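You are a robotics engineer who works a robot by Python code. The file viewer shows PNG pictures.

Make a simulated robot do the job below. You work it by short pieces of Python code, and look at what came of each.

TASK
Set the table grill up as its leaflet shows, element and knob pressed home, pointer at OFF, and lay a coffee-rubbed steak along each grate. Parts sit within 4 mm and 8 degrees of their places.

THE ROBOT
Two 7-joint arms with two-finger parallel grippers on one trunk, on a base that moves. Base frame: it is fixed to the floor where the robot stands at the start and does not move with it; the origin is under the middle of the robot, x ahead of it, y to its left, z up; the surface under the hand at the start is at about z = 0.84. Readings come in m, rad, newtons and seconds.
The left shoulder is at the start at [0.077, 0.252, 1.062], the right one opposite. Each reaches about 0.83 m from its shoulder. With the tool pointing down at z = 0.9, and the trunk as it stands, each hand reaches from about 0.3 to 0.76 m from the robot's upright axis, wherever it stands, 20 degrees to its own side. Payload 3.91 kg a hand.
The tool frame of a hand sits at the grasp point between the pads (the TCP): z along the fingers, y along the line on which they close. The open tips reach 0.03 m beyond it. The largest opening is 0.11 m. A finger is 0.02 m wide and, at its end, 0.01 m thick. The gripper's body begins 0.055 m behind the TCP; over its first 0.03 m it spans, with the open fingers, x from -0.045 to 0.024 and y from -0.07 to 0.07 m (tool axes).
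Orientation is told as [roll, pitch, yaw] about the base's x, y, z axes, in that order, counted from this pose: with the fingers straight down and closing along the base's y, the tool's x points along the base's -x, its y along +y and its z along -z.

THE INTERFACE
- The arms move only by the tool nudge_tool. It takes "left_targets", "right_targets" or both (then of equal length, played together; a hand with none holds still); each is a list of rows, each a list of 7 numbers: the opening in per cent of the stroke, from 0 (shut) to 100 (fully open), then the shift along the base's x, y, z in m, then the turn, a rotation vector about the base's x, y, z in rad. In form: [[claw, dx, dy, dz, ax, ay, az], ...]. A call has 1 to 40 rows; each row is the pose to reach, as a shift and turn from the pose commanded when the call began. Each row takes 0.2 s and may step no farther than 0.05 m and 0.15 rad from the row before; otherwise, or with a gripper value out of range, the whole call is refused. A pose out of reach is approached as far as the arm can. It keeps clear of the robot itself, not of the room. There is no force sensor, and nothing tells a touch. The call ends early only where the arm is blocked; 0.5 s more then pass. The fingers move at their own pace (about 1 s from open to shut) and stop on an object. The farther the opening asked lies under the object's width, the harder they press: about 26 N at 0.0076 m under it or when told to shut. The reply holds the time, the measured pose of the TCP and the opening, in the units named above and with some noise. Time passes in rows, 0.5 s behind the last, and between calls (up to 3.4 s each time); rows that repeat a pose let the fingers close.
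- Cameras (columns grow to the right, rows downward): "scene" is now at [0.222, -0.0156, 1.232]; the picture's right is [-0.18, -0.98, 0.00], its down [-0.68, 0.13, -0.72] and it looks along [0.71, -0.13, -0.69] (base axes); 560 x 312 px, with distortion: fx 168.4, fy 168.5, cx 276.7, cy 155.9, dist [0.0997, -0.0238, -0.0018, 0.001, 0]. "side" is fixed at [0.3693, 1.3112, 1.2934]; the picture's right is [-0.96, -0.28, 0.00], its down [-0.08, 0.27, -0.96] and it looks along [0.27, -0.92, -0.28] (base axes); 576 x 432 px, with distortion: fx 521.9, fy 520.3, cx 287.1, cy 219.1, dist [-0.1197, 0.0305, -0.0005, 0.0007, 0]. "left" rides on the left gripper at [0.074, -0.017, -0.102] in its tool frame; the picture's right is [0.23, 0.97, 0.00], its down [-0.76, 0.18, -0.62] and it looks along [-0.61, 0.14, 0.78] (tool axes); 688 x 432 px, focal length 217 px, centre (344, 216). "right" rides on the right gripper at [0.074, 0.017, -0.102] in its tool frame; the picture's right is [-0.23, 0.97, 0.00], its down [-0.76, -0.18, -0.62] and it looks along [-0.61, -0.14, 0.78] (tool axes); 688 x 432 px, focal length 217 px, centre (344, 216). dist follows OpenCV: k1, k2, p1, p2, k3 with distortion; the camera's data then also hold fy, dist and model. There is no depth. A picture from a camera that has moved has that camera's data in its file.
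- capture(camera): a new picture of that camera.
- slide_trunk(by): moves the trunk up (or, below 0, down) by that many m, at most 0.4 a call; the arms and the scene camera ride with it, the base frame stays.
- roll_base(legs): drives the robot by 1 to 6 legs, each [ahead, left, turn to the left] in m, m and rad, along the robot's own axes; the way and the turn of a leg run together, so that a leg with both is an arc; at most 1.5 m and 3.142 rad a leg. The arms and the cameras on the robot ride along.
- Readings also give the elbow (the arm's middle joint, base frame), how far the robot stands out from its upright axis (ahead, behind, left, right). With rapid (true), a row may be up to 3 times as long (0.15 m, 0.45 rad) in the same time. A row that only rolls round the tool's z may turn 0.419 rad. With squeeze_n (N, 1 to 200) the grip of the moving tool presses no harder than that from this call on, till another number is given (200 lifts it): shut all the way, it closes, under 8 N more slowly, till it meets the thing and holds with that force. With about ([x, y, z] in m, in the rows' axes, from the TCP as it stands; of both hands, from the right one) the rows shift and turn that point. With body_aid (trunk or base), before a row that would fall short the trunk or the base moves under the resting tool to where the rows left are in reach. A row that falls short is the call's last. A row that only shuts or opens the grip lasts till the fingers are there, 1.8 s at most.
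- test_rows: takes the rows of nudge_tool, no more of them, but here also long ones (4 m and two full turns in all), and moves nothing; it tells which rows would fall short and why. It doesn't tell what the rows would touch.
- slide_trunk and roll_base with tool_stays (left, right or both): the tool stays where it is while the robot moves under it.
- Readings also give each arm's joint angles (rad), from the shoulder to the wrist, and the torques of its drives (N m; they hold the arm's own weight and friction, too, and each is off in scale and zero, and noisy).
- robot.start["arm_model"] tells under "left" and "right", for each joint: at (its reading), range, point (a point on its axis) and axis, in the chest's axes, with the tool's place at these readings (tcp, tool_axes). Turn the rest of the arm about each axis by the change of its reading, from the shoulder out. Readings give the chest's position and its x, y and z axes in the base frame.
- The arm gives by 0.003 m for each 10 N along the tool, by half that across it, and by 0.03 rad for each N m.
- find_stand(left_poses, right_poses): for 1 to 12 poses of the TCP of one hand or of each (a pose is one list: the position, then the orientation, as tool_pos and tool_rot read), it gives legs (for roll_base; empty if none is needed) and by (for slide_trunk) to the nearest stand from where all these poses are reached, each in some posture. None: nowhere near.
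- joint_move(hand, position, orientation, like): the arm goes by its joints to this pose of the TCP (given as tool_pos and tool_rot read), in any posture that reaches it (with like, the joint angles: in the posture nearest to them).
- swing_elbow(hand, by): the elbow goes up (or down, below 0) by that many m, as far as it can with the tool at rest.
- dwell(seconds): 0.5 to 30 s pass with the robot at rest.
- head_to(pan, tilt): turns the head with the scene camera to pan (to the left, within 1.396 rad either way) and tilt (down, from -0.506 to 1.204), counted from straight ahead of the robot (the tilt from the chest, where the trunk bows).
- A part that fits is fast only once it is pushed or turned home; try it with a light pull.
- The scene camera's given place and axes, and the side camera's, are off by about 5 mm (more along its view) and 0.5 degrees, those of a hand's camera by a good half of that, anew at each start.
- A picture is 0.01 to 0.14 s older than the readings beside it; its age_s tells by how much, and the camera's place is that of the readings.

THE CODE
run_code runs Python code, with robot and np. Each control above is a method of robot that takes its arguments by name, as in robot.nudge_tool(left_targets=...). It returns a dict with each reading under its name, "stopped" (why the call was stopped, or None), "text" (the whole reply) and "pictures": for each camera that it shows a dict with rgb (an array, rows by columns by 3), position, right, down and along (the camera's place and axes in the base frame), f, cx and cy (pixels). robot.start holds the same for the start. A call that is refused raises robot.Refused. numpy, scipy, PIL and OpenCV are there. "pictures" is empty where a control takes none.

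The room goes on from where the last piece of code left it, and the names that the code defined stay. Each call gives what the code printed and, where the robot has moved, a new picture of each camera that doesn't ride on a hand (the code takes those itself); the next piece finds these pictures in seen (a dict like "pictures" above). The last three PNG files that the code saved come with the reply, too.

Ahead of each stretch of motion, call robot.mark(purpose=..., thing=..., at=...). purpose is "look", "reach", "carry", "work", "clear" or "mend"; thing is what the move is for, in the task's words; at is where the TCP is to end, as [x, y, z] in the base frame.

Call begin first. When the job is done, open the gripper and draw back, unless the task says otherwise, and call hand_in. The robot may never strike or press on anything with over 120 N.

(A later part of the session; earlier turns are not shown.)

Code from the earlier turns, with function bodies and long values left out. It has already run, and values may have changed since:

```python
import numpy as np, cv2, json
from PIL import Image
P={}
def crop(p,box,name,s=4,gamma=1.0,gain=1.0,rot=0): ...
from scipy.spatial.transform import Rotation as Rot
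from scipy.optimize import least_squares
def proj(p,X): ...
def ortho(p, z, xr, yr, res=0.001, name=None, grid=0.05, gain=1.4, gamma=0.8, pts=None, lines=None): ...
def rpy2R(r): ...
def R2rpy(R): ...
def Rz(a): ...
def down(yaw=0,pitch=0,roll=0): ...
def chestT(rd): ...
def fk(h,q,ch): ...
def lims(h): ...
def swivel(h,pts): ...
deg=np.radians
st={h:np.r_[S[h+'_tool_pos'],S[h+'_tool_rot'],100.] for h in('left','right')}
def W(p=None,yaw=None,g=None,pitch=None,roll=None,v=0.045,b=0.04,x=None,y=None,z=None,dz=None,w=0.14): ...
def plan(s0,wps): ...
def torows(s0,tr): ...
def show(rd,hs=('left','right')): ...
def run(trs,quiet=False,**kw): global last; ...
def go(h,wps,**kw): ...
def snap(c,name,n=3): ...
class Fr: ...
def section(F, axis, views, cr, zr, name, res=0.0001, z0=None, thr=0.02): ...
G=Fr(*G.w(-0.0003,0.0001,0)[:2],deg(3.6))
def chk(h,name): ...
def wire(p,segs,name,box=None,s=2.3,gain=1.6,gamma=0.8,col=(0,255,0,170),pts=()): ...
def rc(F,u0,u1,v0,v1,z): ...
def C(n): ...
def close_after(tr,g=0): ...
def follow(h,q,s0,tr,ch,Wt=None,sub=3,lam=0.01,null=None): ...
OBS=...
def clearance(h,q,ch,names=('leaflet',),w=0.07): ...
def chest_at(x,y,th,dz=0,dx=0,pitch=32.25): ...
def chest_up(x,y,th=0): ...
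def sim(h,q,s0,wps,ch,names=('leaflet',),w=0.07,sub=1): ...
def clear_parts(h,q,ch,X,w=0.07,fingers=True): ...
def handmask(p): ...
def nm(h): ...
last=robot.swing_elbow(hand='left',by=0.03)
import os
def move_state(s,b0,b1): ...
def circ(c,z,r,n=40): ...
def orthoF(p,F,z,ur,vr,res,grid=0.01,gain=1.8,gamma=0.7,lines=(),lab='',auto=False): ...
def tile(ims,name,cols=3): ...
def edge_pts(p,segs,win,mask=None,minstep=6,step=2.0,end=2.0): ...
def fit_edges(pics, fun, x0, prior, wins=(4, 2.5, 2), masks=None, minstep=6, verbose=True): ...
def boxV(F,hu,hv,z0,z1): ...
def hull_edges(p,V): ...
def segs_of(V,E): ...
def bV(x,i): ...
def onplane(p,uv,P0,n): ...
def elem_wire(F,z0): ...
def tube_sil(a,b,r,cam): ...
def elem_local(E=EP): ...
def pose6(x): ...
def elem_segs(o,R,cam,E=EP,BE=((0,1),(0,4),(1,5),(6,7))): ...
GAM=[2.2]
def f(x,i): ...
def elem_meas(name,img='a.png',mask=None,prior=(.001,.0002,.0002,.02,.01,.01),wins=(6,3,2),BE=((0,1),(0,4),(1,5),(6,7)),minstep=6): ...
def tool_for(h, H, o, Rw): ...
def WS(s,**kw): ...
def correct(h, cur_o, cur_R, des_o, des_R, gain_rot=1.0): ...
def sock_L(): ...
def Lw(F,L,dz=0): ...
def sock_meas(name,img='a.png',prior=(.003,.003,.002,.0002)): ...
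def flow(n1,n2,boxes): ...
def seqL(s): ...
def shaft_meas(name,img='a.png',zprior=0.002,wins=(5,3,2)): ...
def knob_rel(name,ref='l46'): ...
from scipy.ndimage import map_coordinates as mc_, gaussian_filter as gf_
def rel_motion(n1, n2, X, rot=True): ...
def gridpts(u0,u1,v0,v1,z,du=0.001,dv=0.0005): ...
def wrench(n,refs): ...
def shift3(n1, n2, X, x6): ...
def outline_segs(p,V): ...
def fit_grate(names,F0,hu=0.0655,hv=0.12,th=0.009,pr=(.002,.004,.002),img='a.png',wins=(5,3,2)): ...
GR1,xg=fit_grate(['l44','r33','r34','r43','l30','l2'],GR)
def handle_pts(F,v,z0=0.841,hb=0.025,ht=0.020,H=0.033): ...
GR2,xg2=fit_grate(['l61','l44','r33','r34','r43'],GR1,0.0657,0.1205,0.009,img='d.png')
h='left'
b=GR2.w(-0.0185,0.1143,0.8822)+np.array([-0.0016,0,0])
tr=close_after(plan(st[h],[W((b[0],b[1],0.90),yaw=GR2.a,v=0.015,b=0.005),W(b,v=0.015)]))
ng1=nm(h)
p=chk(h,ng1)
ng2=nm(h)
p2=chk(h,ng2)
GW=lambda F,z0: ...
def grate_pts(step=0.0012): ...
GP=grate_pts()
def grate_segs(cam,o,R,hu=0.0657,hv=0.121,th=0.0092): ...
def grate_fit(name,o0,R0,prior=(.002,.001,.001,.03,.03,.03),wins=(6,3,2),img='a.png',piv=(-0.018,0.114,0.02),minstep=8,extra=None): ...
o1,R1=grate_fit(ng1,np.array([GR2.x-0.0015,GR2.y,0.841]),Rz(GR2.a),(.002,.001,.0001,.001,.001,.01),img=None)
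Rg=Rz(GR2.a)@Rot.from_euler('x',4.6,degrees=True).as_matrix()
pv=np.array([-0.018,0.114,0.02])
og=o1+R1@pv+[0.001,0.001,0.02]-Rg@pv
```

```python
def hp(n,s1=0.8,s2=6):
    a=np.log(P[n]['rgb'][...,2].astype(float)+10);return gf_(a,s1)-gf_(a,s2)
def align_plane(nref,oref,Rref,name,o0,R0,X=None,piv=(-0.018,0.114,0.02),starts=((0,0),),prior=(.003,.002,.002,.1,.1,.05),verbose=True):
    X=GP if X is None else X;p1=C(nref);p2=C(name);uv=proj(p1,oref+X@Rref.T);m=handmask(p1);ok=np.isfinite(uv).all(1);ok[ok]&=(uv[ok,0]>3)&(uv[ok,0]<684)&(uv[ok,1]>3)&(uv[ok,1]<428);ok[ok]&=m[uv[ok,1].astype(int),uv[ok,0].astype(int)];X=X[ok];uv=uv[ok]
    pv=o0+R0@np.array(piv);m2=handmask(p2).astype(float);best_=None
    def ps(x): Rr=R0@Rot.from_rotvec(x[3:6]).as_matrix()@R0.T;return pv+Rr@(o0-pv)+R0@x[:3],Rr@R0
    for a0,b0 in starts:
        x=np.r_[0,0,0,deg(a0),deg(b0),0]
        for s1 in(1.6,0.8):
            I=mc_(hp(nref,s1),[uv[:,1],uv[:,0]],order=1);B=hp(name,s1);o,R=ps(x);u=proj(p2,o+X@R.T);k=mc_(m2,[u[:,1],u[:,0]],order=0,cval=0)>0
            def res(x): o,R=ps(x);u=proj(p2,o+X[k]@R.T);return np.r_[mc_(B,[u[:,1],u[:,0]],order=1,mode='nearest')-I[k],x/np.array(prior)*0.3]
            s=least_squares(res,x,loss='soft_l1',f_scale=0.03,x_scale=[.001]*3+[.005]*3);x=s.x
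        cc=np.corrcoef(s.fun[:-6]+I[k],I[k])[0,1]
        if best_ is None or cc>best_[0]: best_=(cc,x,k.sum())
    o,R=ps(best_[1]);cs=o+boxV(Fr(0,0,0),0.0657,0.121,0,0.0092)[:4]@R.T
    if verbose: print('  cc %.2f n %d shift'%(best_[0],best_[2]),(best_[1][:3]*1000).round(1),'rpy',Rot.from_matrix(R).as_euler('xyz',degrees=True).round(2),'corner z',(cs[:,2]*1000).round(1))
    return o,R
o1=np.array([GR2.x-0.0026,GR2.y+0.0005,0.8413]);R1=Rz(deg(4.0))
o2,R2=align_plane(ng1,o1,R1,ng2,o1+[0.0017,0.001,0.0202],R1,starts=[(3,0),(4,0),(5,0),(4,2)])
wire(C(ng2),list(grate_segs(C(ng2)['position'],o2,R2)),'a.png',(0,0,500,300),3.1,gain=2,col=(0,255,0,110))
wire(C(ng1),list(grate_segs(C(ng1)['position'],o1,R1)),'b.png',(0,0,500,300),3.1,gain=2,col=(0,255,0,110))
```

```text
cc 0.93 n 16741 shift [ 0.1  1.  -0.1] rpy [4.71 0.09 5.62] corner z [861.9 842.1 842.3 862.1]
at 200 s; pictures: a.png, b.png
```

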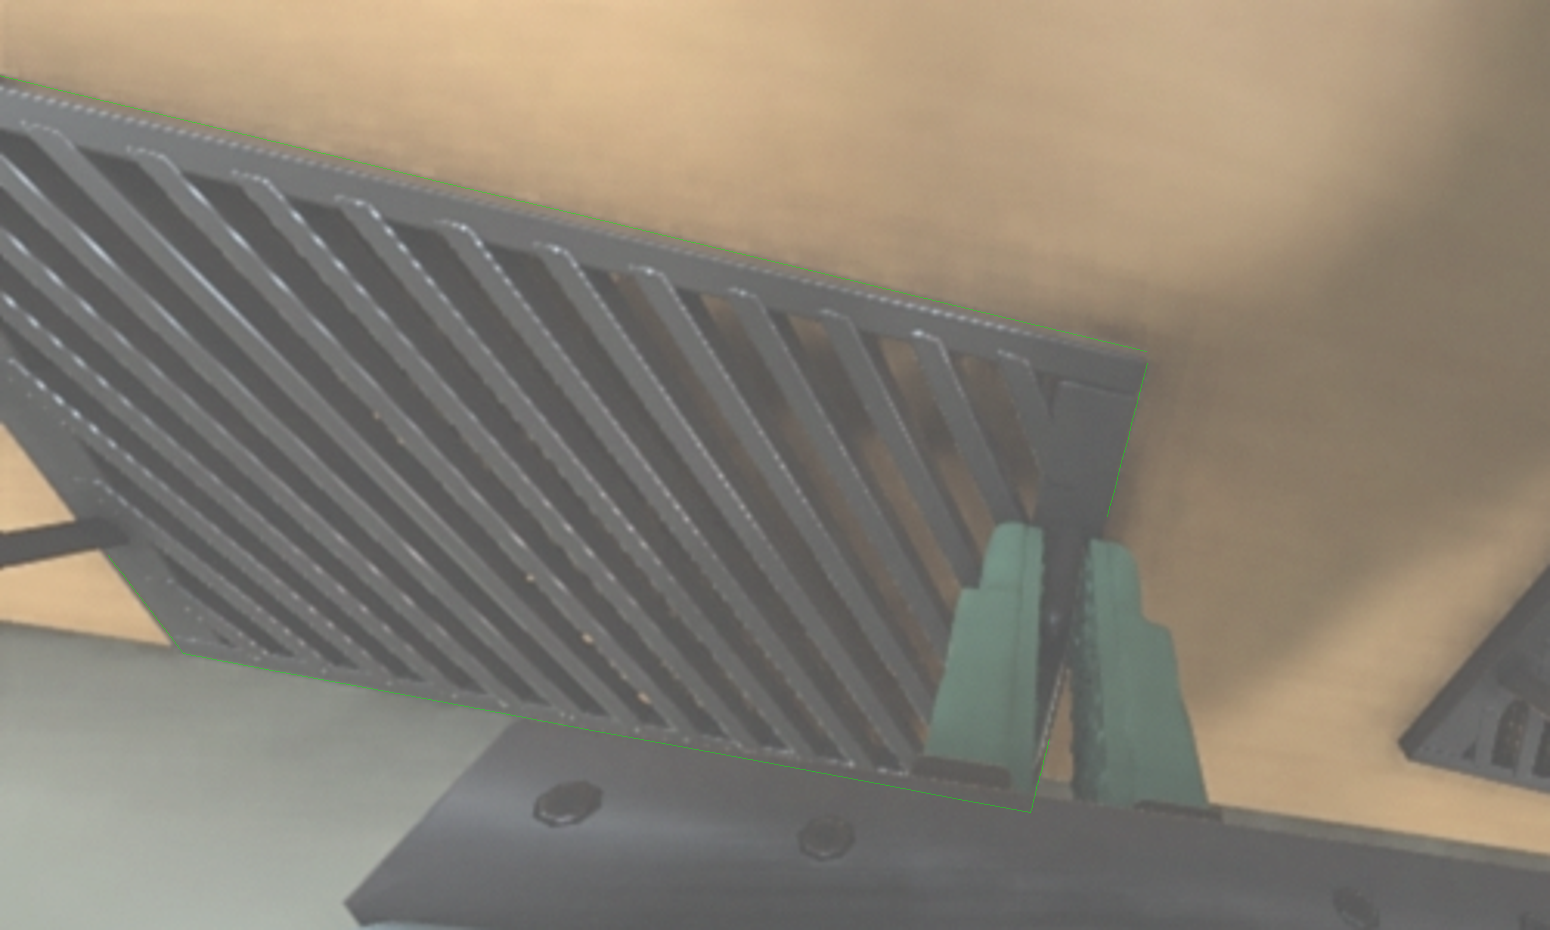

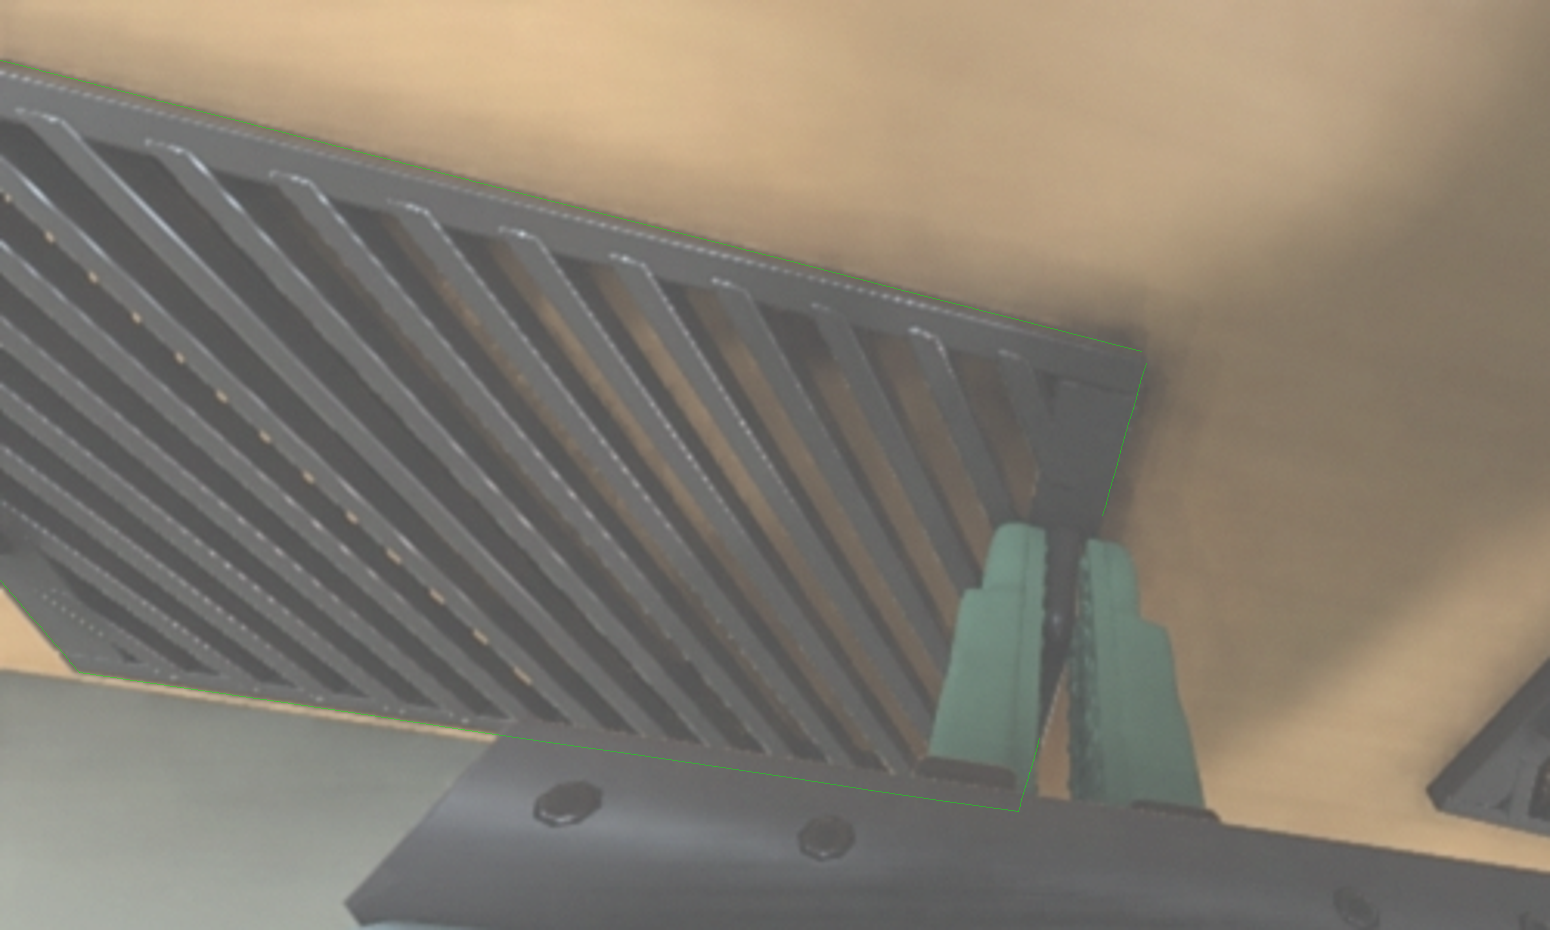

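```python
def floor_ortho(n): 
    p=dict(C(n));m=handmask(p) if p['cam'] in('left','right') else np.ones(p['rgb'].shape[:2],bool);p['rgb']=(p['rgb']*m[...,None]).astype(np.uint8)
    return ortho(p,0.0,(-1.3,0.7),(-1.5,0.9),0.0032,grid=0.2,gain=1.5)
tile([floor_ortho(n) for n in('r45','r31','r10','r39')],'a.png',2)
print(last['stands out'])
```

```text
[0.635, 0.28, 0.468, 0.623]
at 200 s; pictures: a.png
```

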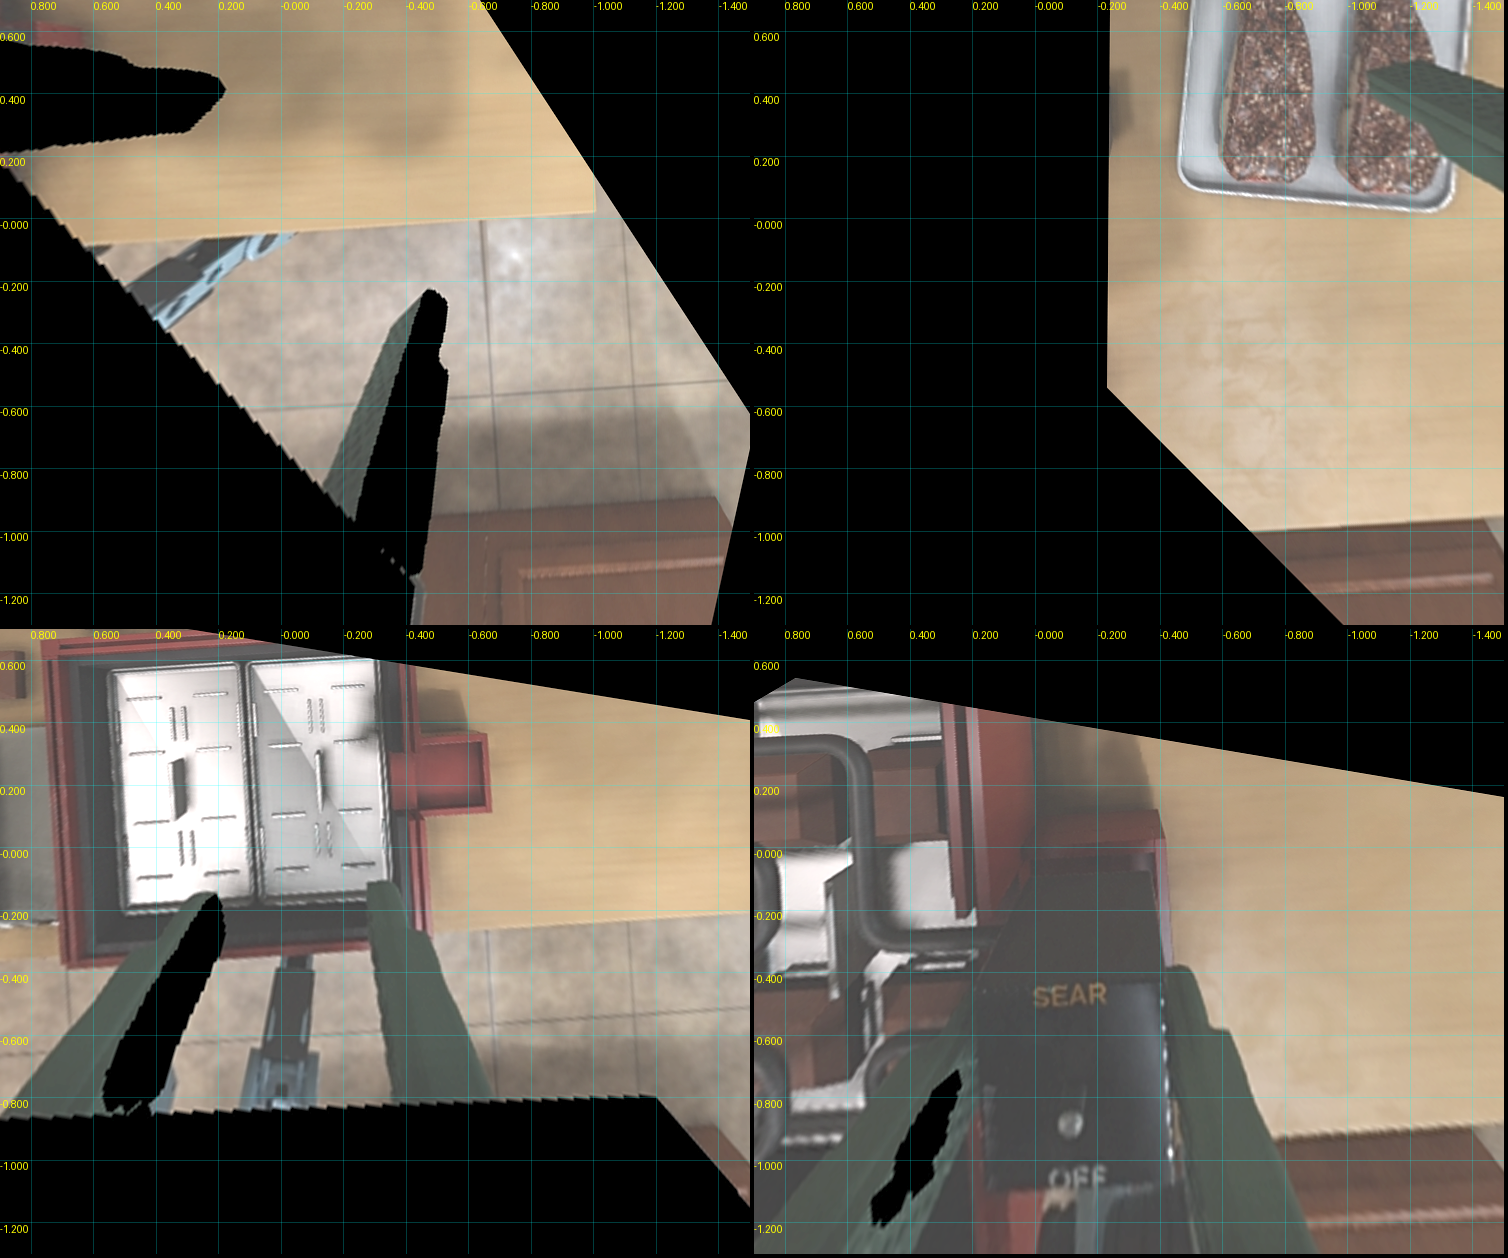

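```python
import inspect
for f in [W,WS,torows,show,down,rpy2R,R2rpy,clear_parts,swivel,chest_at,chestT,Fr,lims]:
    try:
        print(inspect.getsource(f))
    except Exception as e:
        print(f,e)
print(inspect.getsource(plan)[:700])
print({k:v for k,v in last.items() if k not in('pictures','text')})
for k,v in OBS.items(): print(k,np.array(v).shape,np.array(v).min(0),np.array(v).max(0))
for h in('left','right'): print(h,np.round(lims(h),2))
```

```text
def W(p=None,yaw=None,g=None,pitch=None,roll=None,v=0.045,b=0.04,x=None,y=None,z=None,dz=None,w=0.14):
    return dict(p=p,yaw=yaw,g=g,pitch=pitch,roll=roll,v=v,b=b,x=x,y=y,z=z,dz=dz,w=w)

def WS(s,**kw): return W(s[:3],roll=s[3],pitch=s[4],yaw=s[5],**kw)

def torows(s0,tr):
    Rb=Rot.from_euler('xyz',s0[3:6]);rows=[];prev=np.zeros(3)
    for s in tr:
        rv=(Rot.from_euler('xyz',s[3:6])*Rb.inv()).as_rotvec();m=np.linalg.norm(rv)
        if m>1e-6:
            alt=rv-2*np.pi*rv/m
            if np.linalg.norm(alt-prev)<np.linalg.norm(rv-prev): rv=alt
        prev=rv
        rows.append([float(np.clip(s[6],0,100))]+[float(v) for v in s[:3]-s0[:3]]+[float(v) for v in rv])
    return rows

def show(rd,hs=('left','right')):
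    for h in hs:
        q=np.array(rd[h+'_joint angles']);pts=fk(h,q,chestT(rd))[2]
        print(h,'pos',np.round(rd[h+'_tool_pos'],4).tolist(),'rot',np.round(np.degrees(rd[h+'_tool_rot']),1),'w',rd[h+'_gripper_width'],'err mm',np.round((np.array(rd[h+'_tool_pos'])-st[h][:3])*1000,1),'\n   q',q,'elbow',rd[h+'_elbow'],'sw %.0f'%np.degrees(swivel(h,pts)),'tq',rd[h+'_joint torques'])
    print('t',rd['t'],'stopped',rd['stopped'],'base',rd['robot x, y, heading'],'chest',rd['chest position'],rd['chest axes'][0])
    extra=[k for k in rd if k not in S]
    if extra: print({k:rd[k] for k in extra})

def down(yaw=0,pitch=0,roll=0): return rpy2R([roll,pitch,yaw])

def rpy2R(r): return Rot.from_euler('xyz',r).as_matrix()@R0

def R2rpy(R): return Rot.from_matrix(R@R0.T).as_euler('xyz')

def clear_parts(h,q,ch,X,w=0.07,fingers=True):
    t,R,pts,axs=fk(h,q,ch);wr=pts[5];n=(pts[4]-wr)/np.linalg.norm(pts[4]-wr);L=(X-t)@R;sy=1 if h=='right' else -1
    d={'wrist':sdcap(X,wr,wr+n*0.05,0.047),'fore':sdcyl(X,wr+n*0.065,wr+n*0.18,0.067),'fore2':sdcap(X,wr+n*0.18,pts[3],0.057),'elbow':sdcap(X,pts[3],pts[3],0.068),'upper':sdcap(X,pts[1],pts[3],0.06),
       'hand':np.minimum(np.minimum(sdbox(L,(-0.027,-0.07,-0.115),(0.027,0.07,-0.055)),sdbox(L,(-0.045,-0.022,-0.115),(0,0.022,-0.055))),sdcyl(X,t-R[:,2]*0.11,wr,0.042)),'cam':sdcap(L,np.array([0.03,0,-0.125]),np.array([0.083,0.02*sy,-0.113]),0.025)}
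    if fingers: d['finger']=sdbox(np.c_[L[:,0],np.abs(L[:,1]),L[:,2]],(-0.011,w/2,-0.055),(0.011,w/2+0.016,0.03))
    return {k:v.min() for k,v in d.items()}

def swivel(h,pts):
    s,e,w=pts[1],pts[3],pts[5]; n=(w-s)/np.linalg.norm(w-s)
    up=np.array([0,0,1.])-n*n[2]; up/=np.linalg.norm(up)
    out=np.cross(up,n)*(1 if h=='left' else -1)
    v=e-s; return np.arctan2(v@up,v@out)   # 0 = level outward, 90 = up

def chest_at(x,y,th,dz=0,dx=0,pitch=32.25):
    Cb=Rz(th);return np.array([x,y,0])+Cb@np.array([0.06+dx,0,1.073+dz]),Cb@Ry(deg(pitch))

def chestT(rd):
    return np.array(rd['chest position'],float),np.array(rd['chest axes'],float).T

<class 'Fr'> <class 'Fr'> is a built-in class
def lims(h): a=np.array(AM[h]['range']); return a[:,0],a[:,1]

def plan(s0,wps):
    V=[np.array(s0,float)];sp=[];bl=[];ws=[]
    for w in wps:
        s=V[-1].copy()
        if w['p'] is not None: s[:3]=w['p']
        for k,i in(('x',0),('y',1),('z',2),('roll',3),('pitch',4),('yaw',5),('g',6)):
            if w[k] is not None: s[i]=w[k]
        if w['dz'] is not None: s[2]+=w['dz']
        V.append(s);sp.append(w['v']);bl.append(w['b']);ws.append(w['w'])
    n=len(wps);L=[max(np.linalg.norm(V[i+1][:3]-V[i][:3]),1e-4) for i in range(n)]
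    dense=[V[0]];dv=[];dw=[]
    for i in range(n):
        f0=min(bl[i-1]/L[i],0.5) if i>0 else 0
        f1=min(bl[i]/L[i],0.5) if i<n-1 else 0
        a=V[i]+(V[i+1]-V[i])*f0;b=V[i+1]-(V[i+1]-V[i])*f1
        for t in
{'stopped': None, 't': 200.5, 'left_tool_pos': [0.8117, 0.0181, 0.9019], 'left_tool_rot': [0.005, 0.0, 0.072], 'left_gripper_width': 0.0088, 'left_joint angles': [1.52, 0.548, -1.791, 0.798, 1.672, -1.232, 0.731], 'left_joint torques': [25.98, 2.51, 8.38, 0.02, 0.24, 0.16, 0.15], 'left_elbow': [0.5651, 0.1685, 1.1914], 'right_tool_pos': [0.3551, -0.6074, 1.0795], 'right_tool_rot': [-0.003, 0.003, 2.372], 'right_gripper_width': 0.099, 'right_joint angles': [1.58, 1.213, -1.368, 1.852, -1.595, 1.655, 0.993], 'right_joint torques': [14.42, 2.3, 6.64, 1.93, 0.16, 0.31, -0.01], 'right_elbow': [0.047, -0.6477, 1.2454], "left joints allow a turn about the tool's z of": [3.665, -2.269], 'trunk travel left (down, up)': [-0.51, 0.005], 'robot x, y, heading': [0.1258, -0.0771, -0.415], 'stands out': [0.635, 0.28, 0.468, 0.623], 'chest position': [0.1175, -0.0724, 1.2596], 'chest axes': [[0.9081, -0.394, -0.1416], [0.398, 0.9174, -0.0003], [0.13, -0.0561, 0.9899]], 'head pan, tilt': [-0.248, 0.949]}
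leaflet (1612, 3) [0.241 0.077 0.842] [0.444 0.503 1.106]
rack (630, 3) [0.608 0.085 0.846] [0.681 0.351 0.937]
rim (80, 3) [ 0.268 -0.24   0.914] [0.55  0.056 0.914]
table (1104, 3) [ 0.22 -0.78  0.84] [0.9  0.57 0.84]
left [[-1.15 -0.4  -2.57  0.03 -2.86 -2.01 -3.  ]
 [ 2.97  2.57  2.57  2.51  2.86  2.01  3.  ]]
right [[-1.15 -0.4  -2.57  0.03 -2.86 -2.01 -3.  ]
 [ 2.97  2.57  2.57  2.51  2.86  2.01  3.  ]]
at 200 s; pictures: none, as the robot has not moved
```

```python
print([m for m in dir(Fr) if not m.startswith('__')], vars(GR2))
Image.fromarray(P['side13']['rgb']).resize((1152,864),Image.BICUBIC).save('a.png')
Image.fromarray(P['s8']['rgb']).resize((1400,780),Image.BICUBIC).save('b.png')
Image.fromarray(P['l63']['rgb']).resize((1376,864),Image.BICUBIC).save('c.png')
```

```text
['l', 'w'] {'x': np.float64(0.8390245956954029), 'y': np.float64(-0.09569927549150224), 'a': np.float64(0.07151922676660216)}
at 200 s; pictures: a.png, b.png, c.png
```

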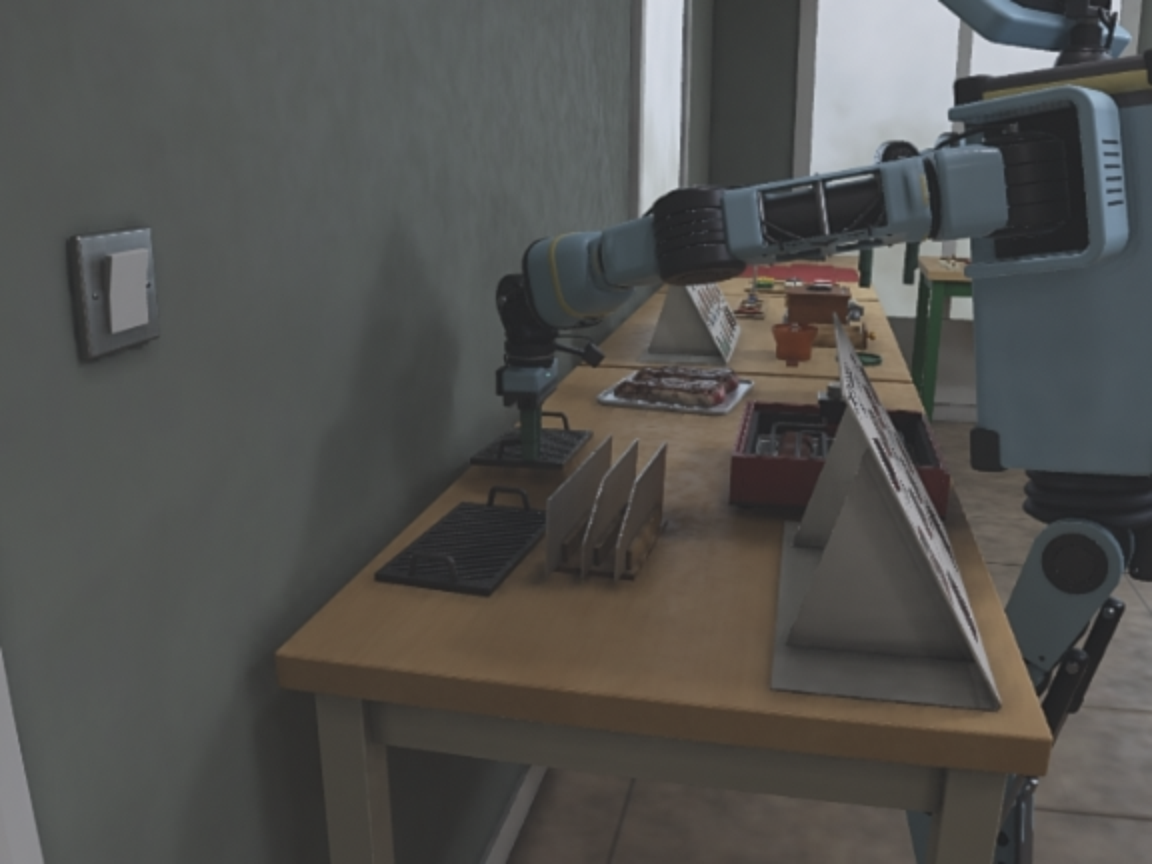

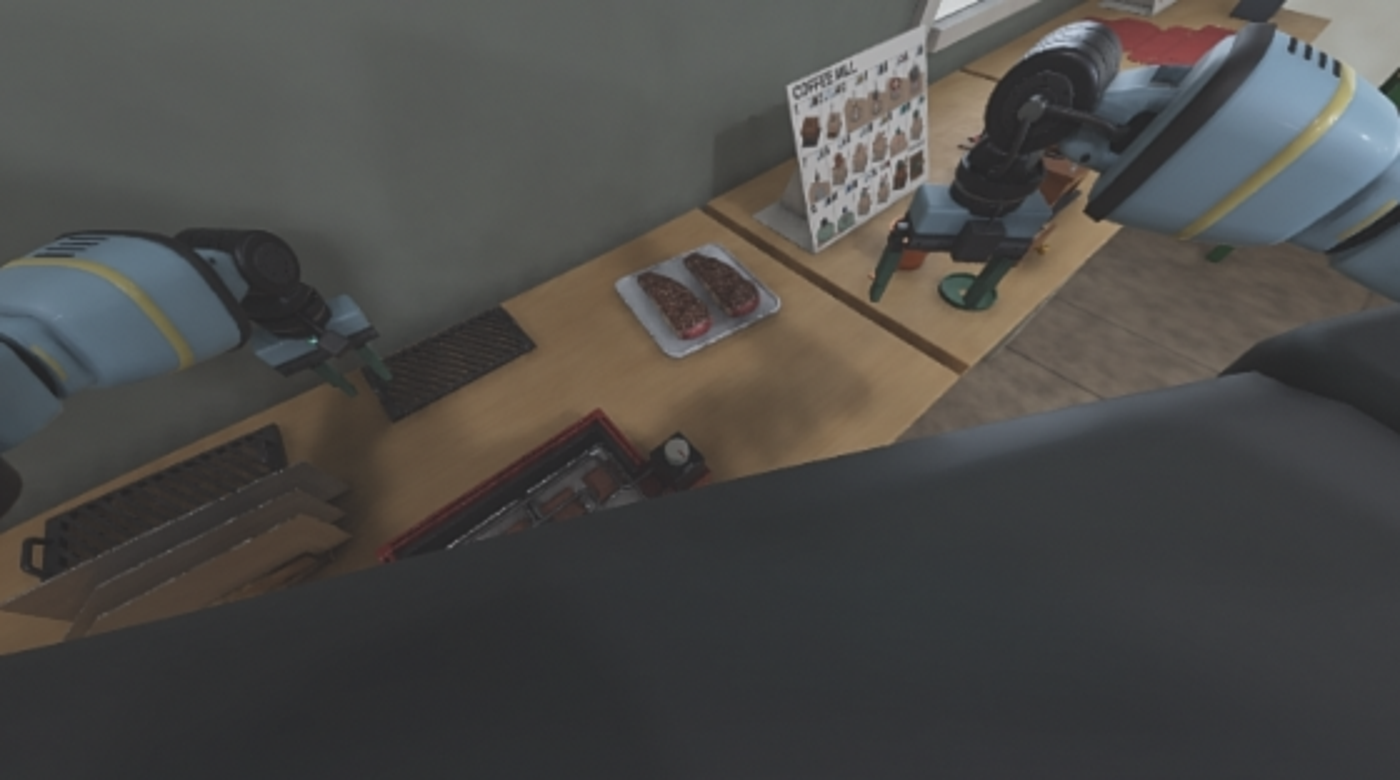

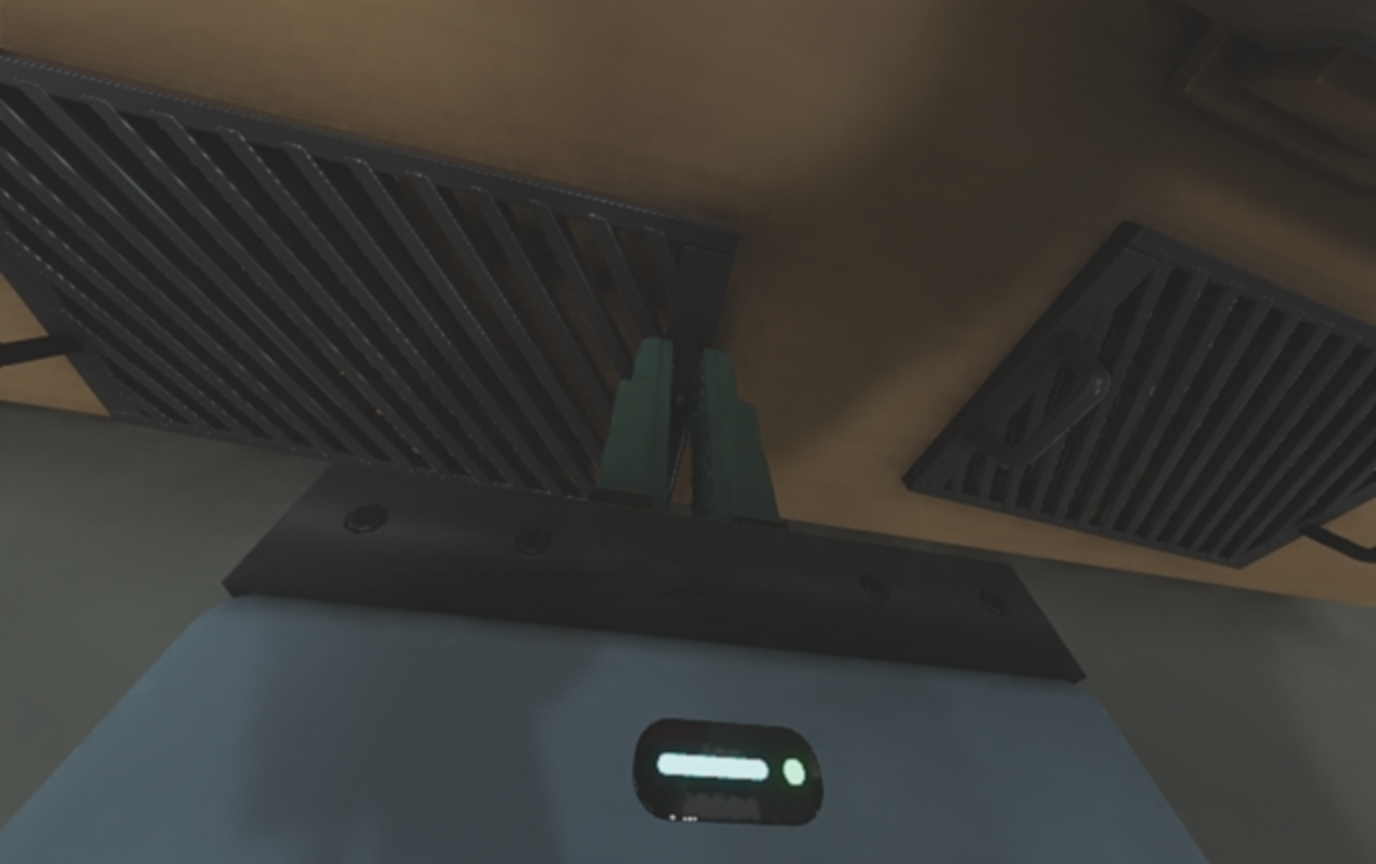

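```python
TL={'left':deg(-22),'right':deg(22)}
def hstate(h,g,op=0,dz=0,back=0,tl=None,du=0):
    # g: x,y,z(bottom),yaw ; pinch on the handle's top bar, bar 18 mm beyond the TCP
    tl=TL[h] if tl is None else tl;F=Fr(g[0],g[1],g[3]);bar=F.w(du,0.1142 if h=='left' else -0.1142,g[2]+0.033);yaw=g[3]-(np.pi if h=='right' else 0)
    return np.r_[bar-down(yaw,tl)[:,2]*(0.018+back)+[0,0,dz],0,tl,yaw,op]
def armarm(ql,qr,ch):
    # least gap between the two arms (points along the left arm's links against the right arm's shapes, less radii)
    t,R,pts,_=fk('left',ql,ch);wr=pts[5];n=(pts[4]-wr)/np.linalg.norm(pts[4]-wr);best=(9,'')
    parts={'wrist':(np.linspace(wr,wr+n*0.05,3),0.047),'fore':(np.linspace(wr+n*0.08,wr+n*0.18,4),0.067),'fore2':(np.linspace(wr+n*0.18,pts[3],4),0.06),'neck':(np.linspace(t-R[:,2]*0.11,wr,4),0.042),
      'hand':(t+np.array([[x,y,z] for x in(-.027,.027) for y in(-.07,0,.07) for z in(-.115,-.055)])@R.T,0),'cam':(t+np.array([[0.03,0,-0.125],[0.083,-0.02,-0.113]])@R.T,0.025)}
    for k,(X,r) in parts.items():
        d=clear_parts('right',qr,ch,X);kk=min(d,key=d.get)
        if d[kk]-r<best[0]: best=(d[kk]-r,k+'/'+kk)
    return best
def qtxt(h,q,ch,names=('leaflet','rack')):
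    lo,hi=lims(h);m=np.minimum(q-lo,hi-q);pts=fk(h,q,ch)[2];c=clearance(h,q,ch,names,0.03)
    return '%s q %s sw %.0f j%d %.2f clear %.0f %s/%s'%(h[0],np.round(q,2),np.degrees(swivel(h,pts)),m.argmin()+1,m.min(),c[0]*1000,c[1],c[2])
def simbase(h,q,s,b0,b1,stays,n=12,names=('leaflet',)):
    best=(9,);s=s.copy()
    for t in np.linspace(0,1,n+1)[1:]:
        b=np.array(b0)+(np.array(b1)-b0)*t;ch=chest_up(*b)
        if stays: qs,e=follow(h,q,s,[s],ch,sub=2);q=qs[-1]
        c=clearance(h,q,ch,names,0.03)
        if c[0]<best[0]: best=c+(round(t,2),)
    return q,(s if stays else move_state(s,b0,b1)),'base move %s: clear %.0f %s/%s at %.2f'%(h,best[0]*1000,*best[1:])
b0=np.array([0.1258,-0.0771,-23.8]);print(chest_up(*b0)[0],chestT(last)[0])
gR=np.array([0.838,-0.0957,0.841,deg(4.6)])
for Pb in ([0.155,-0.10,2],[0.15,-0.12,0],[0.15,-0.13,4]):
  for tl in (22,28):
    TL={'left':deg(-tl),'right':deg(tl)};print('stand',Pb,'tilt',tl)
    ch0=chest_up(*b0);ch1=chest_up(*Pb)
    sL=hstate('left',gR,32,back=0.03);q,s,tx,_=sim('left',last['left_joint angles'],st['left'],[W(dz=-0.02,b=0),W(dz=0.03,g=32),WS(sL)],ch0,w=0.03)
    q,s,tx=simbase('left',q,s,b0,Pb,True);print('  ',tx)
    ql,sl,tx,_=sim('left',q,s,[WS(hstate('left',gR,32))],ch1,w=0.03);print('  ',qtxt('left',ql,ch1),tx[-8:])
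    q,s,tx=simbase('right',last['right_joint angles'],st['right'],b0,Pb,False)
    qr,sr,tx,_=sim('right',q,s,[WS(hstate('right',gR,32,back=0.05),g=32),WS(hstate('right',gR,32))],ch1,w=0.03);print('  ',qtxt('right',qr,ch1),tx[-8:],armarm(ql,qr,ch1))
    t,R,_,_=fk('right',qr,ch1);print('   right cam tip x',(t+R@[0.083,0.02,-0.113])[0]+0.025)
```

```text
[ 0.113 -0.072  1.26 ] [ 0.117 -0.072  1.26 ]
stand [0.155, -0.1, 2] tilt 22
   base move left: clear 34 leaflet/upper at 1.00
   l q [ 1.43 -0.11 -1.8   0.3   1.46 -0.92  0.57] sw 9 j4 0.26 clear 8 leaflet/elbow  err 2.2
   r q [ 1.39 -0.05 -1.44  0.28 -1.93  0.94  0.35] sw -11 j4 0.25 clear 250 rack/hand  err 1.5 (np.float64(0.0893007666018426), 'hand/hand')
   right cam tip x 0.9001117029548101
stand [0.155, -0.1, 2] tilt 28
   base move left: clear 39 leaflet/upper at 1.00
   l q [ 1.47  0.02 -1.88  0.61  1.29 -0.83  0.87] sw 13 j2 0.42 clear 17 leaflet/upper  err 0.3
   r q [ 1.36  0.12 -1.5   0.62 -2.09  0.89  0.61] sw -8 j2 0.52 clear 247 rack/hand  err 0.2 (np.float64(0.0885195359706458), 'hand/hand')
   right cam tip x 0.8853908783708831
stand [0.15, -0.12, 0] tilt 22
   base move left: clear 39 leaflet/upper at 1.00
   l q [ 1.46  0.04 -1.82  0.49  1.43 -0.91  0.67] sw 11 j2 0.44 clear 17 leaflet/upper  err 0.6
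   r q [ 1.39 -0.09 -1.49  0.31 -1.94  0.94  0.41] sw -9 j4 0.27 clear 248 rack/hand err 21.1 (np.float64(0.09207421856492301), 'hand/hand')
   right cam tip x 0.8815352869472101
stand [0.15, -0.12, 0] tilt 28
   base move left: clear 43 leaflet/upper at 1.00
   l q [ 1.49  0.13 -1.89  0.71  1.27 -0.83  0.91] sw 15 j2 0.53 clear 23 leaflet/upper  err 0.2
   r q [ 1.37 -0.14 -1.45  0.22 -2.    0.82  0.39] sw -12 j4 0.19 clear 246 rack/hand  err 2.7 (np.float64(0.08877165666354), 'hand/hand')
   right cam tip x 0.8829820453153203
stand [0.15, -0.13, 4] tilt 22
   base move left: clear 25 leaflet/elbow at 1.00
   l q [ 1.43 -0.12 -1.78  0.25  1.49 -0.91  0.48] sw 8 j4 0.22 clear 0 leaflet/elbow  err 8.0
   r q [ 1.4  -0.14 -1.42  0.12 -1.92  0.91  0.31] sw 168 j4 0.08 clear 250 rack/hand  err 5.1 (np.float64(0.09113226372596664), 'hand/hand')
   right cam tip x 0.8968631243804318
stand [0.15, -0.13, 4] tilt 28
   base move left: clear 31 leaflet/elbow at 1.00
   l q [ 1.45 -0.01 -1.85  0.5   1.34 -0.81  0.73] sw 12 j2 0.39 clear 5 leaflet/elbow  err 0.7
   r q [ 1.37  0.08 -1.5   0.57 -2.09  0.89  0.64] sw -8 j2 0.48 clear 247 rack/hand  err 0.3 (np.float64(0.0886353127548812), 'hand/hand')
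   right cam tip x 0.8853369680184021
at 200 s; pictures: none, as the robot has not moved
```

```python
def gplan(g0,wps):
    tr=plan(np.r_[g0[:3],0,0,g0[3],0],wps);return tr[:,[0,1,2,5]]
def two_rows(s0,g0,gs):
    out={}
    for h in s0:
        o=[]
        for g in gs:
            s=s0[h].copy();d=g[3]-g0[3];s[:3]=g[:3]+Rz(d)@(s0[h][:3]-g0[:3]);s[5]+=d;o.append(s)
        out[h]=np.array(o)
    return out
def gmove(g,b0,b1):
    s=move_state(np.r_[g[:3],0,0,g[3],0],b0,b1);return s[[0,1,2,5]]
def sim2(qs,s0,trs,ch,names=('leaflet','rack'),pr=True):
    Q={};txt=[]
    for h in trs:
        Q[h],err=follow(h,qs[h],s0[h],trs[h],ch,sub=2);lo,hi=lims(h);m=np.minimum(Q[h]-lo,hi-Q[h]);cl=[clearance(h,x,ch,names,0.03) for x in Q[h]];i=int(np.argmin([c[0] for c in cl]))
        txt.append('%s min j%d %.2f clear %.0f %s/%s @%d err %.1f || end '%(h[0],m.min(0).argmin()+1,m.min(),cl[i][0]*1000,cl[i][1],cl[i][2],i,err.max()*1000)+qtxt(h,Q[h][-1],ch,names))
    if len(trs)==2:
        aa=[armarm(a,b,ch) for a,b in zip(Q['left'],Q['right'])];i=int(np.argmin([a[0] for a in aa]));txt.append('arms %.0f %s @%d/%d'%(aa[i][0]*1000,aa[i][1],i,len(aa)))
    if pr: print('    '+'\n    '.join(txt))
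    return {h:Q[h][-1] for h in trs},{h:trs[h][-1] for h in trs}
def gfin(v,z=0.901): return np.r_[G.w(0,v,z),G.a+np.pi/2]
def trial(Pb,Sb,tl,tr_=None):
    global TL
    TL={'left':deg(-tl),'right':deg(tr_ or tl)};print('stand',Pb,Sb,'tilt',tl,tr_);ch0=chest_up(*b0);ch1=chest_up(*Pb);ch2=chest_up(*Sb)
    q,s,tx,_=sim('left',last['left_joint angles'],st['left'],[W(dz=-0.02,b=0),W(dz=0.03,g=32),WS(hstate('left',gR,32,back=0.03))],ch0,w=0.03)
    ql,sl,tx=simbase('left',q,s,b0,Pb,True);qr,sr,_=simbase('right',last['right_joint angles'],st['right'],b0,Pb,False)
    s={'left':sl,'right':sr};q={'left':ql,'right':qr}
    tr={'left':plan(sl,[WS(hstate('left',gR,32))]),'right':plan(sr,[WS(hstate('right',gR,32,back=0.06,dz=0.02),g=32),WS(hstate('right',gR,32))])};n=len(tr['right']);tr['left']=np.vstack([[sl]*(n-len(tr['left'])),tr['left']])
    q,s=sim2(q,s,tr,ch1)
    gs=gplan(gR,[W(dz=0.03,v=0.025,b=0.02),W(x=0.76,y=-0.10,z=0.96,yaw=deg(12),v=0.03)]);q,s=sim2(q,s,two_rows(s,gR,gs),ch1);g=gs[-1]
    for h in s: q[h],s[h],tx=simbase(h,q[h],s[h],Pb,Sb,False);print('    ',tx)
    g=gmove(g,Pb,Sb);f=gfin(-0.0665);print('    grate after base move',g)
    gs=gplan(g,[W(f[:3]+[0,0,0.06],yaw=f[3],v=0.03,w=0.1,b=0.02),W(f[:3],v=0.02)]);q,s=sim2(q,s,two_rows(s,g,gs),ch2,('leaflet','rim'))
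    return q,s
for a in [([0.155,-0.11,0],[0.04,-0.33,25],30),([0.155,-0.11,0],[0.06,-0.30,22],30),([0.155,-0.11,0],[0.04,-0.26,15],30),([0.155,-0.11,0],[0.08,-0.36,32],30)]: trial(*a)
```

```text
stand [0.155, -0.11, 0] [0.04, -0.33, 25] tilt 30 None
    l min j2 0.54 clear 26 leaflet/upper @11 err 0.0 || end l q [ 1.5   0.14 -1.92  0.79  1.2  -0.81  1.02] sw 16 j2 0.54 clear 26 leaflet/upper
    r min j6 0.38 clear 246 rack/hand @11 err 0.1 || end r q [ 1.36  0.03 -1.5   0.53 -2.1   0.84  0.59] sw -9 j2 0.43 clear 246 rack/hand
    arms 88 hand/hand @10/12
    l min j2 0.56 clear 33 leaflet/upper @0 err 0.0 || end l q [ 1.78  0.38 -1.93  1.53  1.1  -1.17  1.53] sw 17 j3 0.64 clear 75 rack/finger
    r min j2 0.45 clear 247 rack/hand @0 err 0.0 || end r q [ 1.51  0.39 -1.5   1.32 -2.12  1.14  0.81] sw -6 j5 0.74 clear 265 rack/hand
    arms 88 hand/hand @6/7
     base move left: clear 36 leaflet/hand at 1.00
     base move right: clear 264 leaflet/hand at 1.00
    grate after base move [ 0.584 -0.065  0.96   0.646]
    l min j7 0.08 clear 37 leaflet/hand @0 err 49.9 || end l q [ 1.49  0.06 -1.82  1.75  1.2  -1.87  2.92] sw 1 j7 0.08 clear 59 rim/hand
    r min j5 0.76 clear 60 rim/hand @13 err 0.0 || end r q [ 1.38  0.5  -1.52  1.53 -1.76  0.94 -0.2 ] sw -7 j2 0.90 clear 60 rim/hand
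    arms 42 hand/hand @10/14
stand [0.155, -0.11, 0] [0.06, -0.3, 22] tilt 30 None
    l min j2 0.54 clear 26 leaflet/upper @11 err 0.0 || end l q [ 1.5   0.14 -1.92  0.79  1.2  -0.81  1.02] sw 16 j2 0.54 clear 26 leaflet/upper
    r min j6 0.38 clear 246 rack/hand @11 err 0.1 || end r q [ 1.36  0.03 -1.5   0.53 -2.1   0.84  0.59] sw -9 j2 0.43 clear 246 rack/hand
    arms 88 hand/hand @10/12
    l min j2 0.56 clear 33 leaflet/upper @0 err 0.0 || end l q [ 1.78  0.38 -1.93  1.53  1.1  -1.17  1.53] sw 17 j3 0.64 clear 75 rack/finger
    r min j2 0.45 clear 247 rack/hand @0 err 0.0 || end r q [ 1.51  0.39 -1.5   1.32 -2.12  1.14  0.81] sw -6 j5 0.74 clear 265 rack/hand
    arms 88 hand/hand @6/7
     base move left: clear 42 leaflet/fore at 0.83
     base move right: clear 279 leaflet/hand at 1.00
    grate after base move [ 0.617 -0.064  0.96   0.593]
    l min j7 0.04 clear 52 leaflet/fore @0 err 77.4 || end l q [ 1.46  0.04 -1.81  1.71  1.2  -1.88  2.96] sw -1 j7 0.04 clear 52 rim/hand
    r min j5 0.76 clear 60 rim/hand @13 err 0.0 || end r q [ 1.38  0.53 -1.54  1.63 -1.78  0.93 -0.17] sw -6 j4 0.89 clear 60 rim/hand
    arms 14 hand/hand @10/14
stand [0.155, -0.11, 0] [0.04, -0.26, 15] tilt 30 None
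    l min j2 0.54 clear 26 leaflet/upper @11 err 0.0 || end l q [ 1.5   0.14 -1.92  0.79  1.2  -0.81  1.02] sw 16 j2 0.54 clear 26 leaflet/upper
    r min j6 0.38 clear 246 rack/hand @11 err 0.1 || end r q [ 1.36  0.03 -1.5   0.53 -2.1   0.84  0.59] sw -9 j2 0.43 clear 246 rack/hand
    arms 88 hand/hand @10/12
    l min j2 0.56 clear 33 leaflet/upper @0 err 0.0 || end l q [ 1.78  0.38 -1.93  1.53  1.1  -1.17  1.53] sw 17 j3 0.64 clear 75 rack/finger
    r min j2 0.45 clear 247 rack/hand @0 err 0.0 || end r q [ 1.51  0.39 -1.5   1.32 -2.12  1.14  0.81] sw -6 j5 0.74 clear 265 rack/hand
    arms 88 hand/hand @6/7
     base move left: clear 44 leaflet/fore at 0.92
     base move right: clear 296 leaflet/hand at 1.00
    grate after base move [ 0.622 -0.094  0.96   0.471]
    l min j7 0.05 clear 46 rim/hand @15 err 100.0 || end l q [ 1.43 -0.03 -1.78  1.52  1.22 -1.87  2.95] sw -2 j7 0.05 clear 46 rim/hand
    r min j5 0.76 clear 60 rim/hand @15 err 0.0 || end r q [ 1.38  0.46 -1.51  1.51 -1.68  0.97 -0.38] sw -8 j2 0.86 clear 60 rim/hand
    arms -4 hand/hand @14/16
stand [0.155, -0.11, 0] [0.08, -0.36, 32] tilt 30 None
    l min j2 0.54 clear 26 leaflet/upper @11 err 0.0 || end l q [ 1.5   0.14 -1.92  0.79  1.2  -0.81  1.02] sw 16 j2 0.54 clear 26 leaflet/upper
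    r min j6 0.38 clear 246 rack/hand @11 err 0.1 || end r q [ 1.36  0.03 -1.5   0.53 -2.1   0.84  0.59] sw -9 j2 0.43 clear 246 rack/hand
    arms 88 hand/hand @10/12
    l min j2 0.56 clear 33 leaflet/upper @0 err 0.0 || end l q [ 1.78  0.38 -1.93  1.53  1.1  -1.17  1.53] sw 17 j3 0.64 clear 75 rack/finger
    r min j2 0.45 clear 247 rack/hand @0 err 0.0 || end r q [ 1.51  0.39 -1.5   1.32 -2.12  1.14  0.81] sw -6 j5 0.74 clear 265 rack/hand
    arms 88 hand/hand @6/7
     base move left: clear 17 leaflet/hand at 1.00
     base move right: clear 246 leaflet/hand at 1.00
    grate after base move [ 0.588 -0.031  0.96   0.768]
    l min j7 0.03 clear 21 leaflet/hand @0 err 28.5 || end l q [ 1.5   0.08 -1.85  1.93  1.18 -1.88  2.97] sw 1 j7 0.03 clear 65 rim/hand
    r min j5 0.75 clear 60 rim/hand @12 err 0.0 || end r q [ 1.39  0.59 -1.56  1.71 -1.9   0.92  0.07] sw -5 j4 0.81 clear 60 rim/hand
    arms 64 hand/hand @9/13
at 200 s; pictures: none, as the robot has not moved
```

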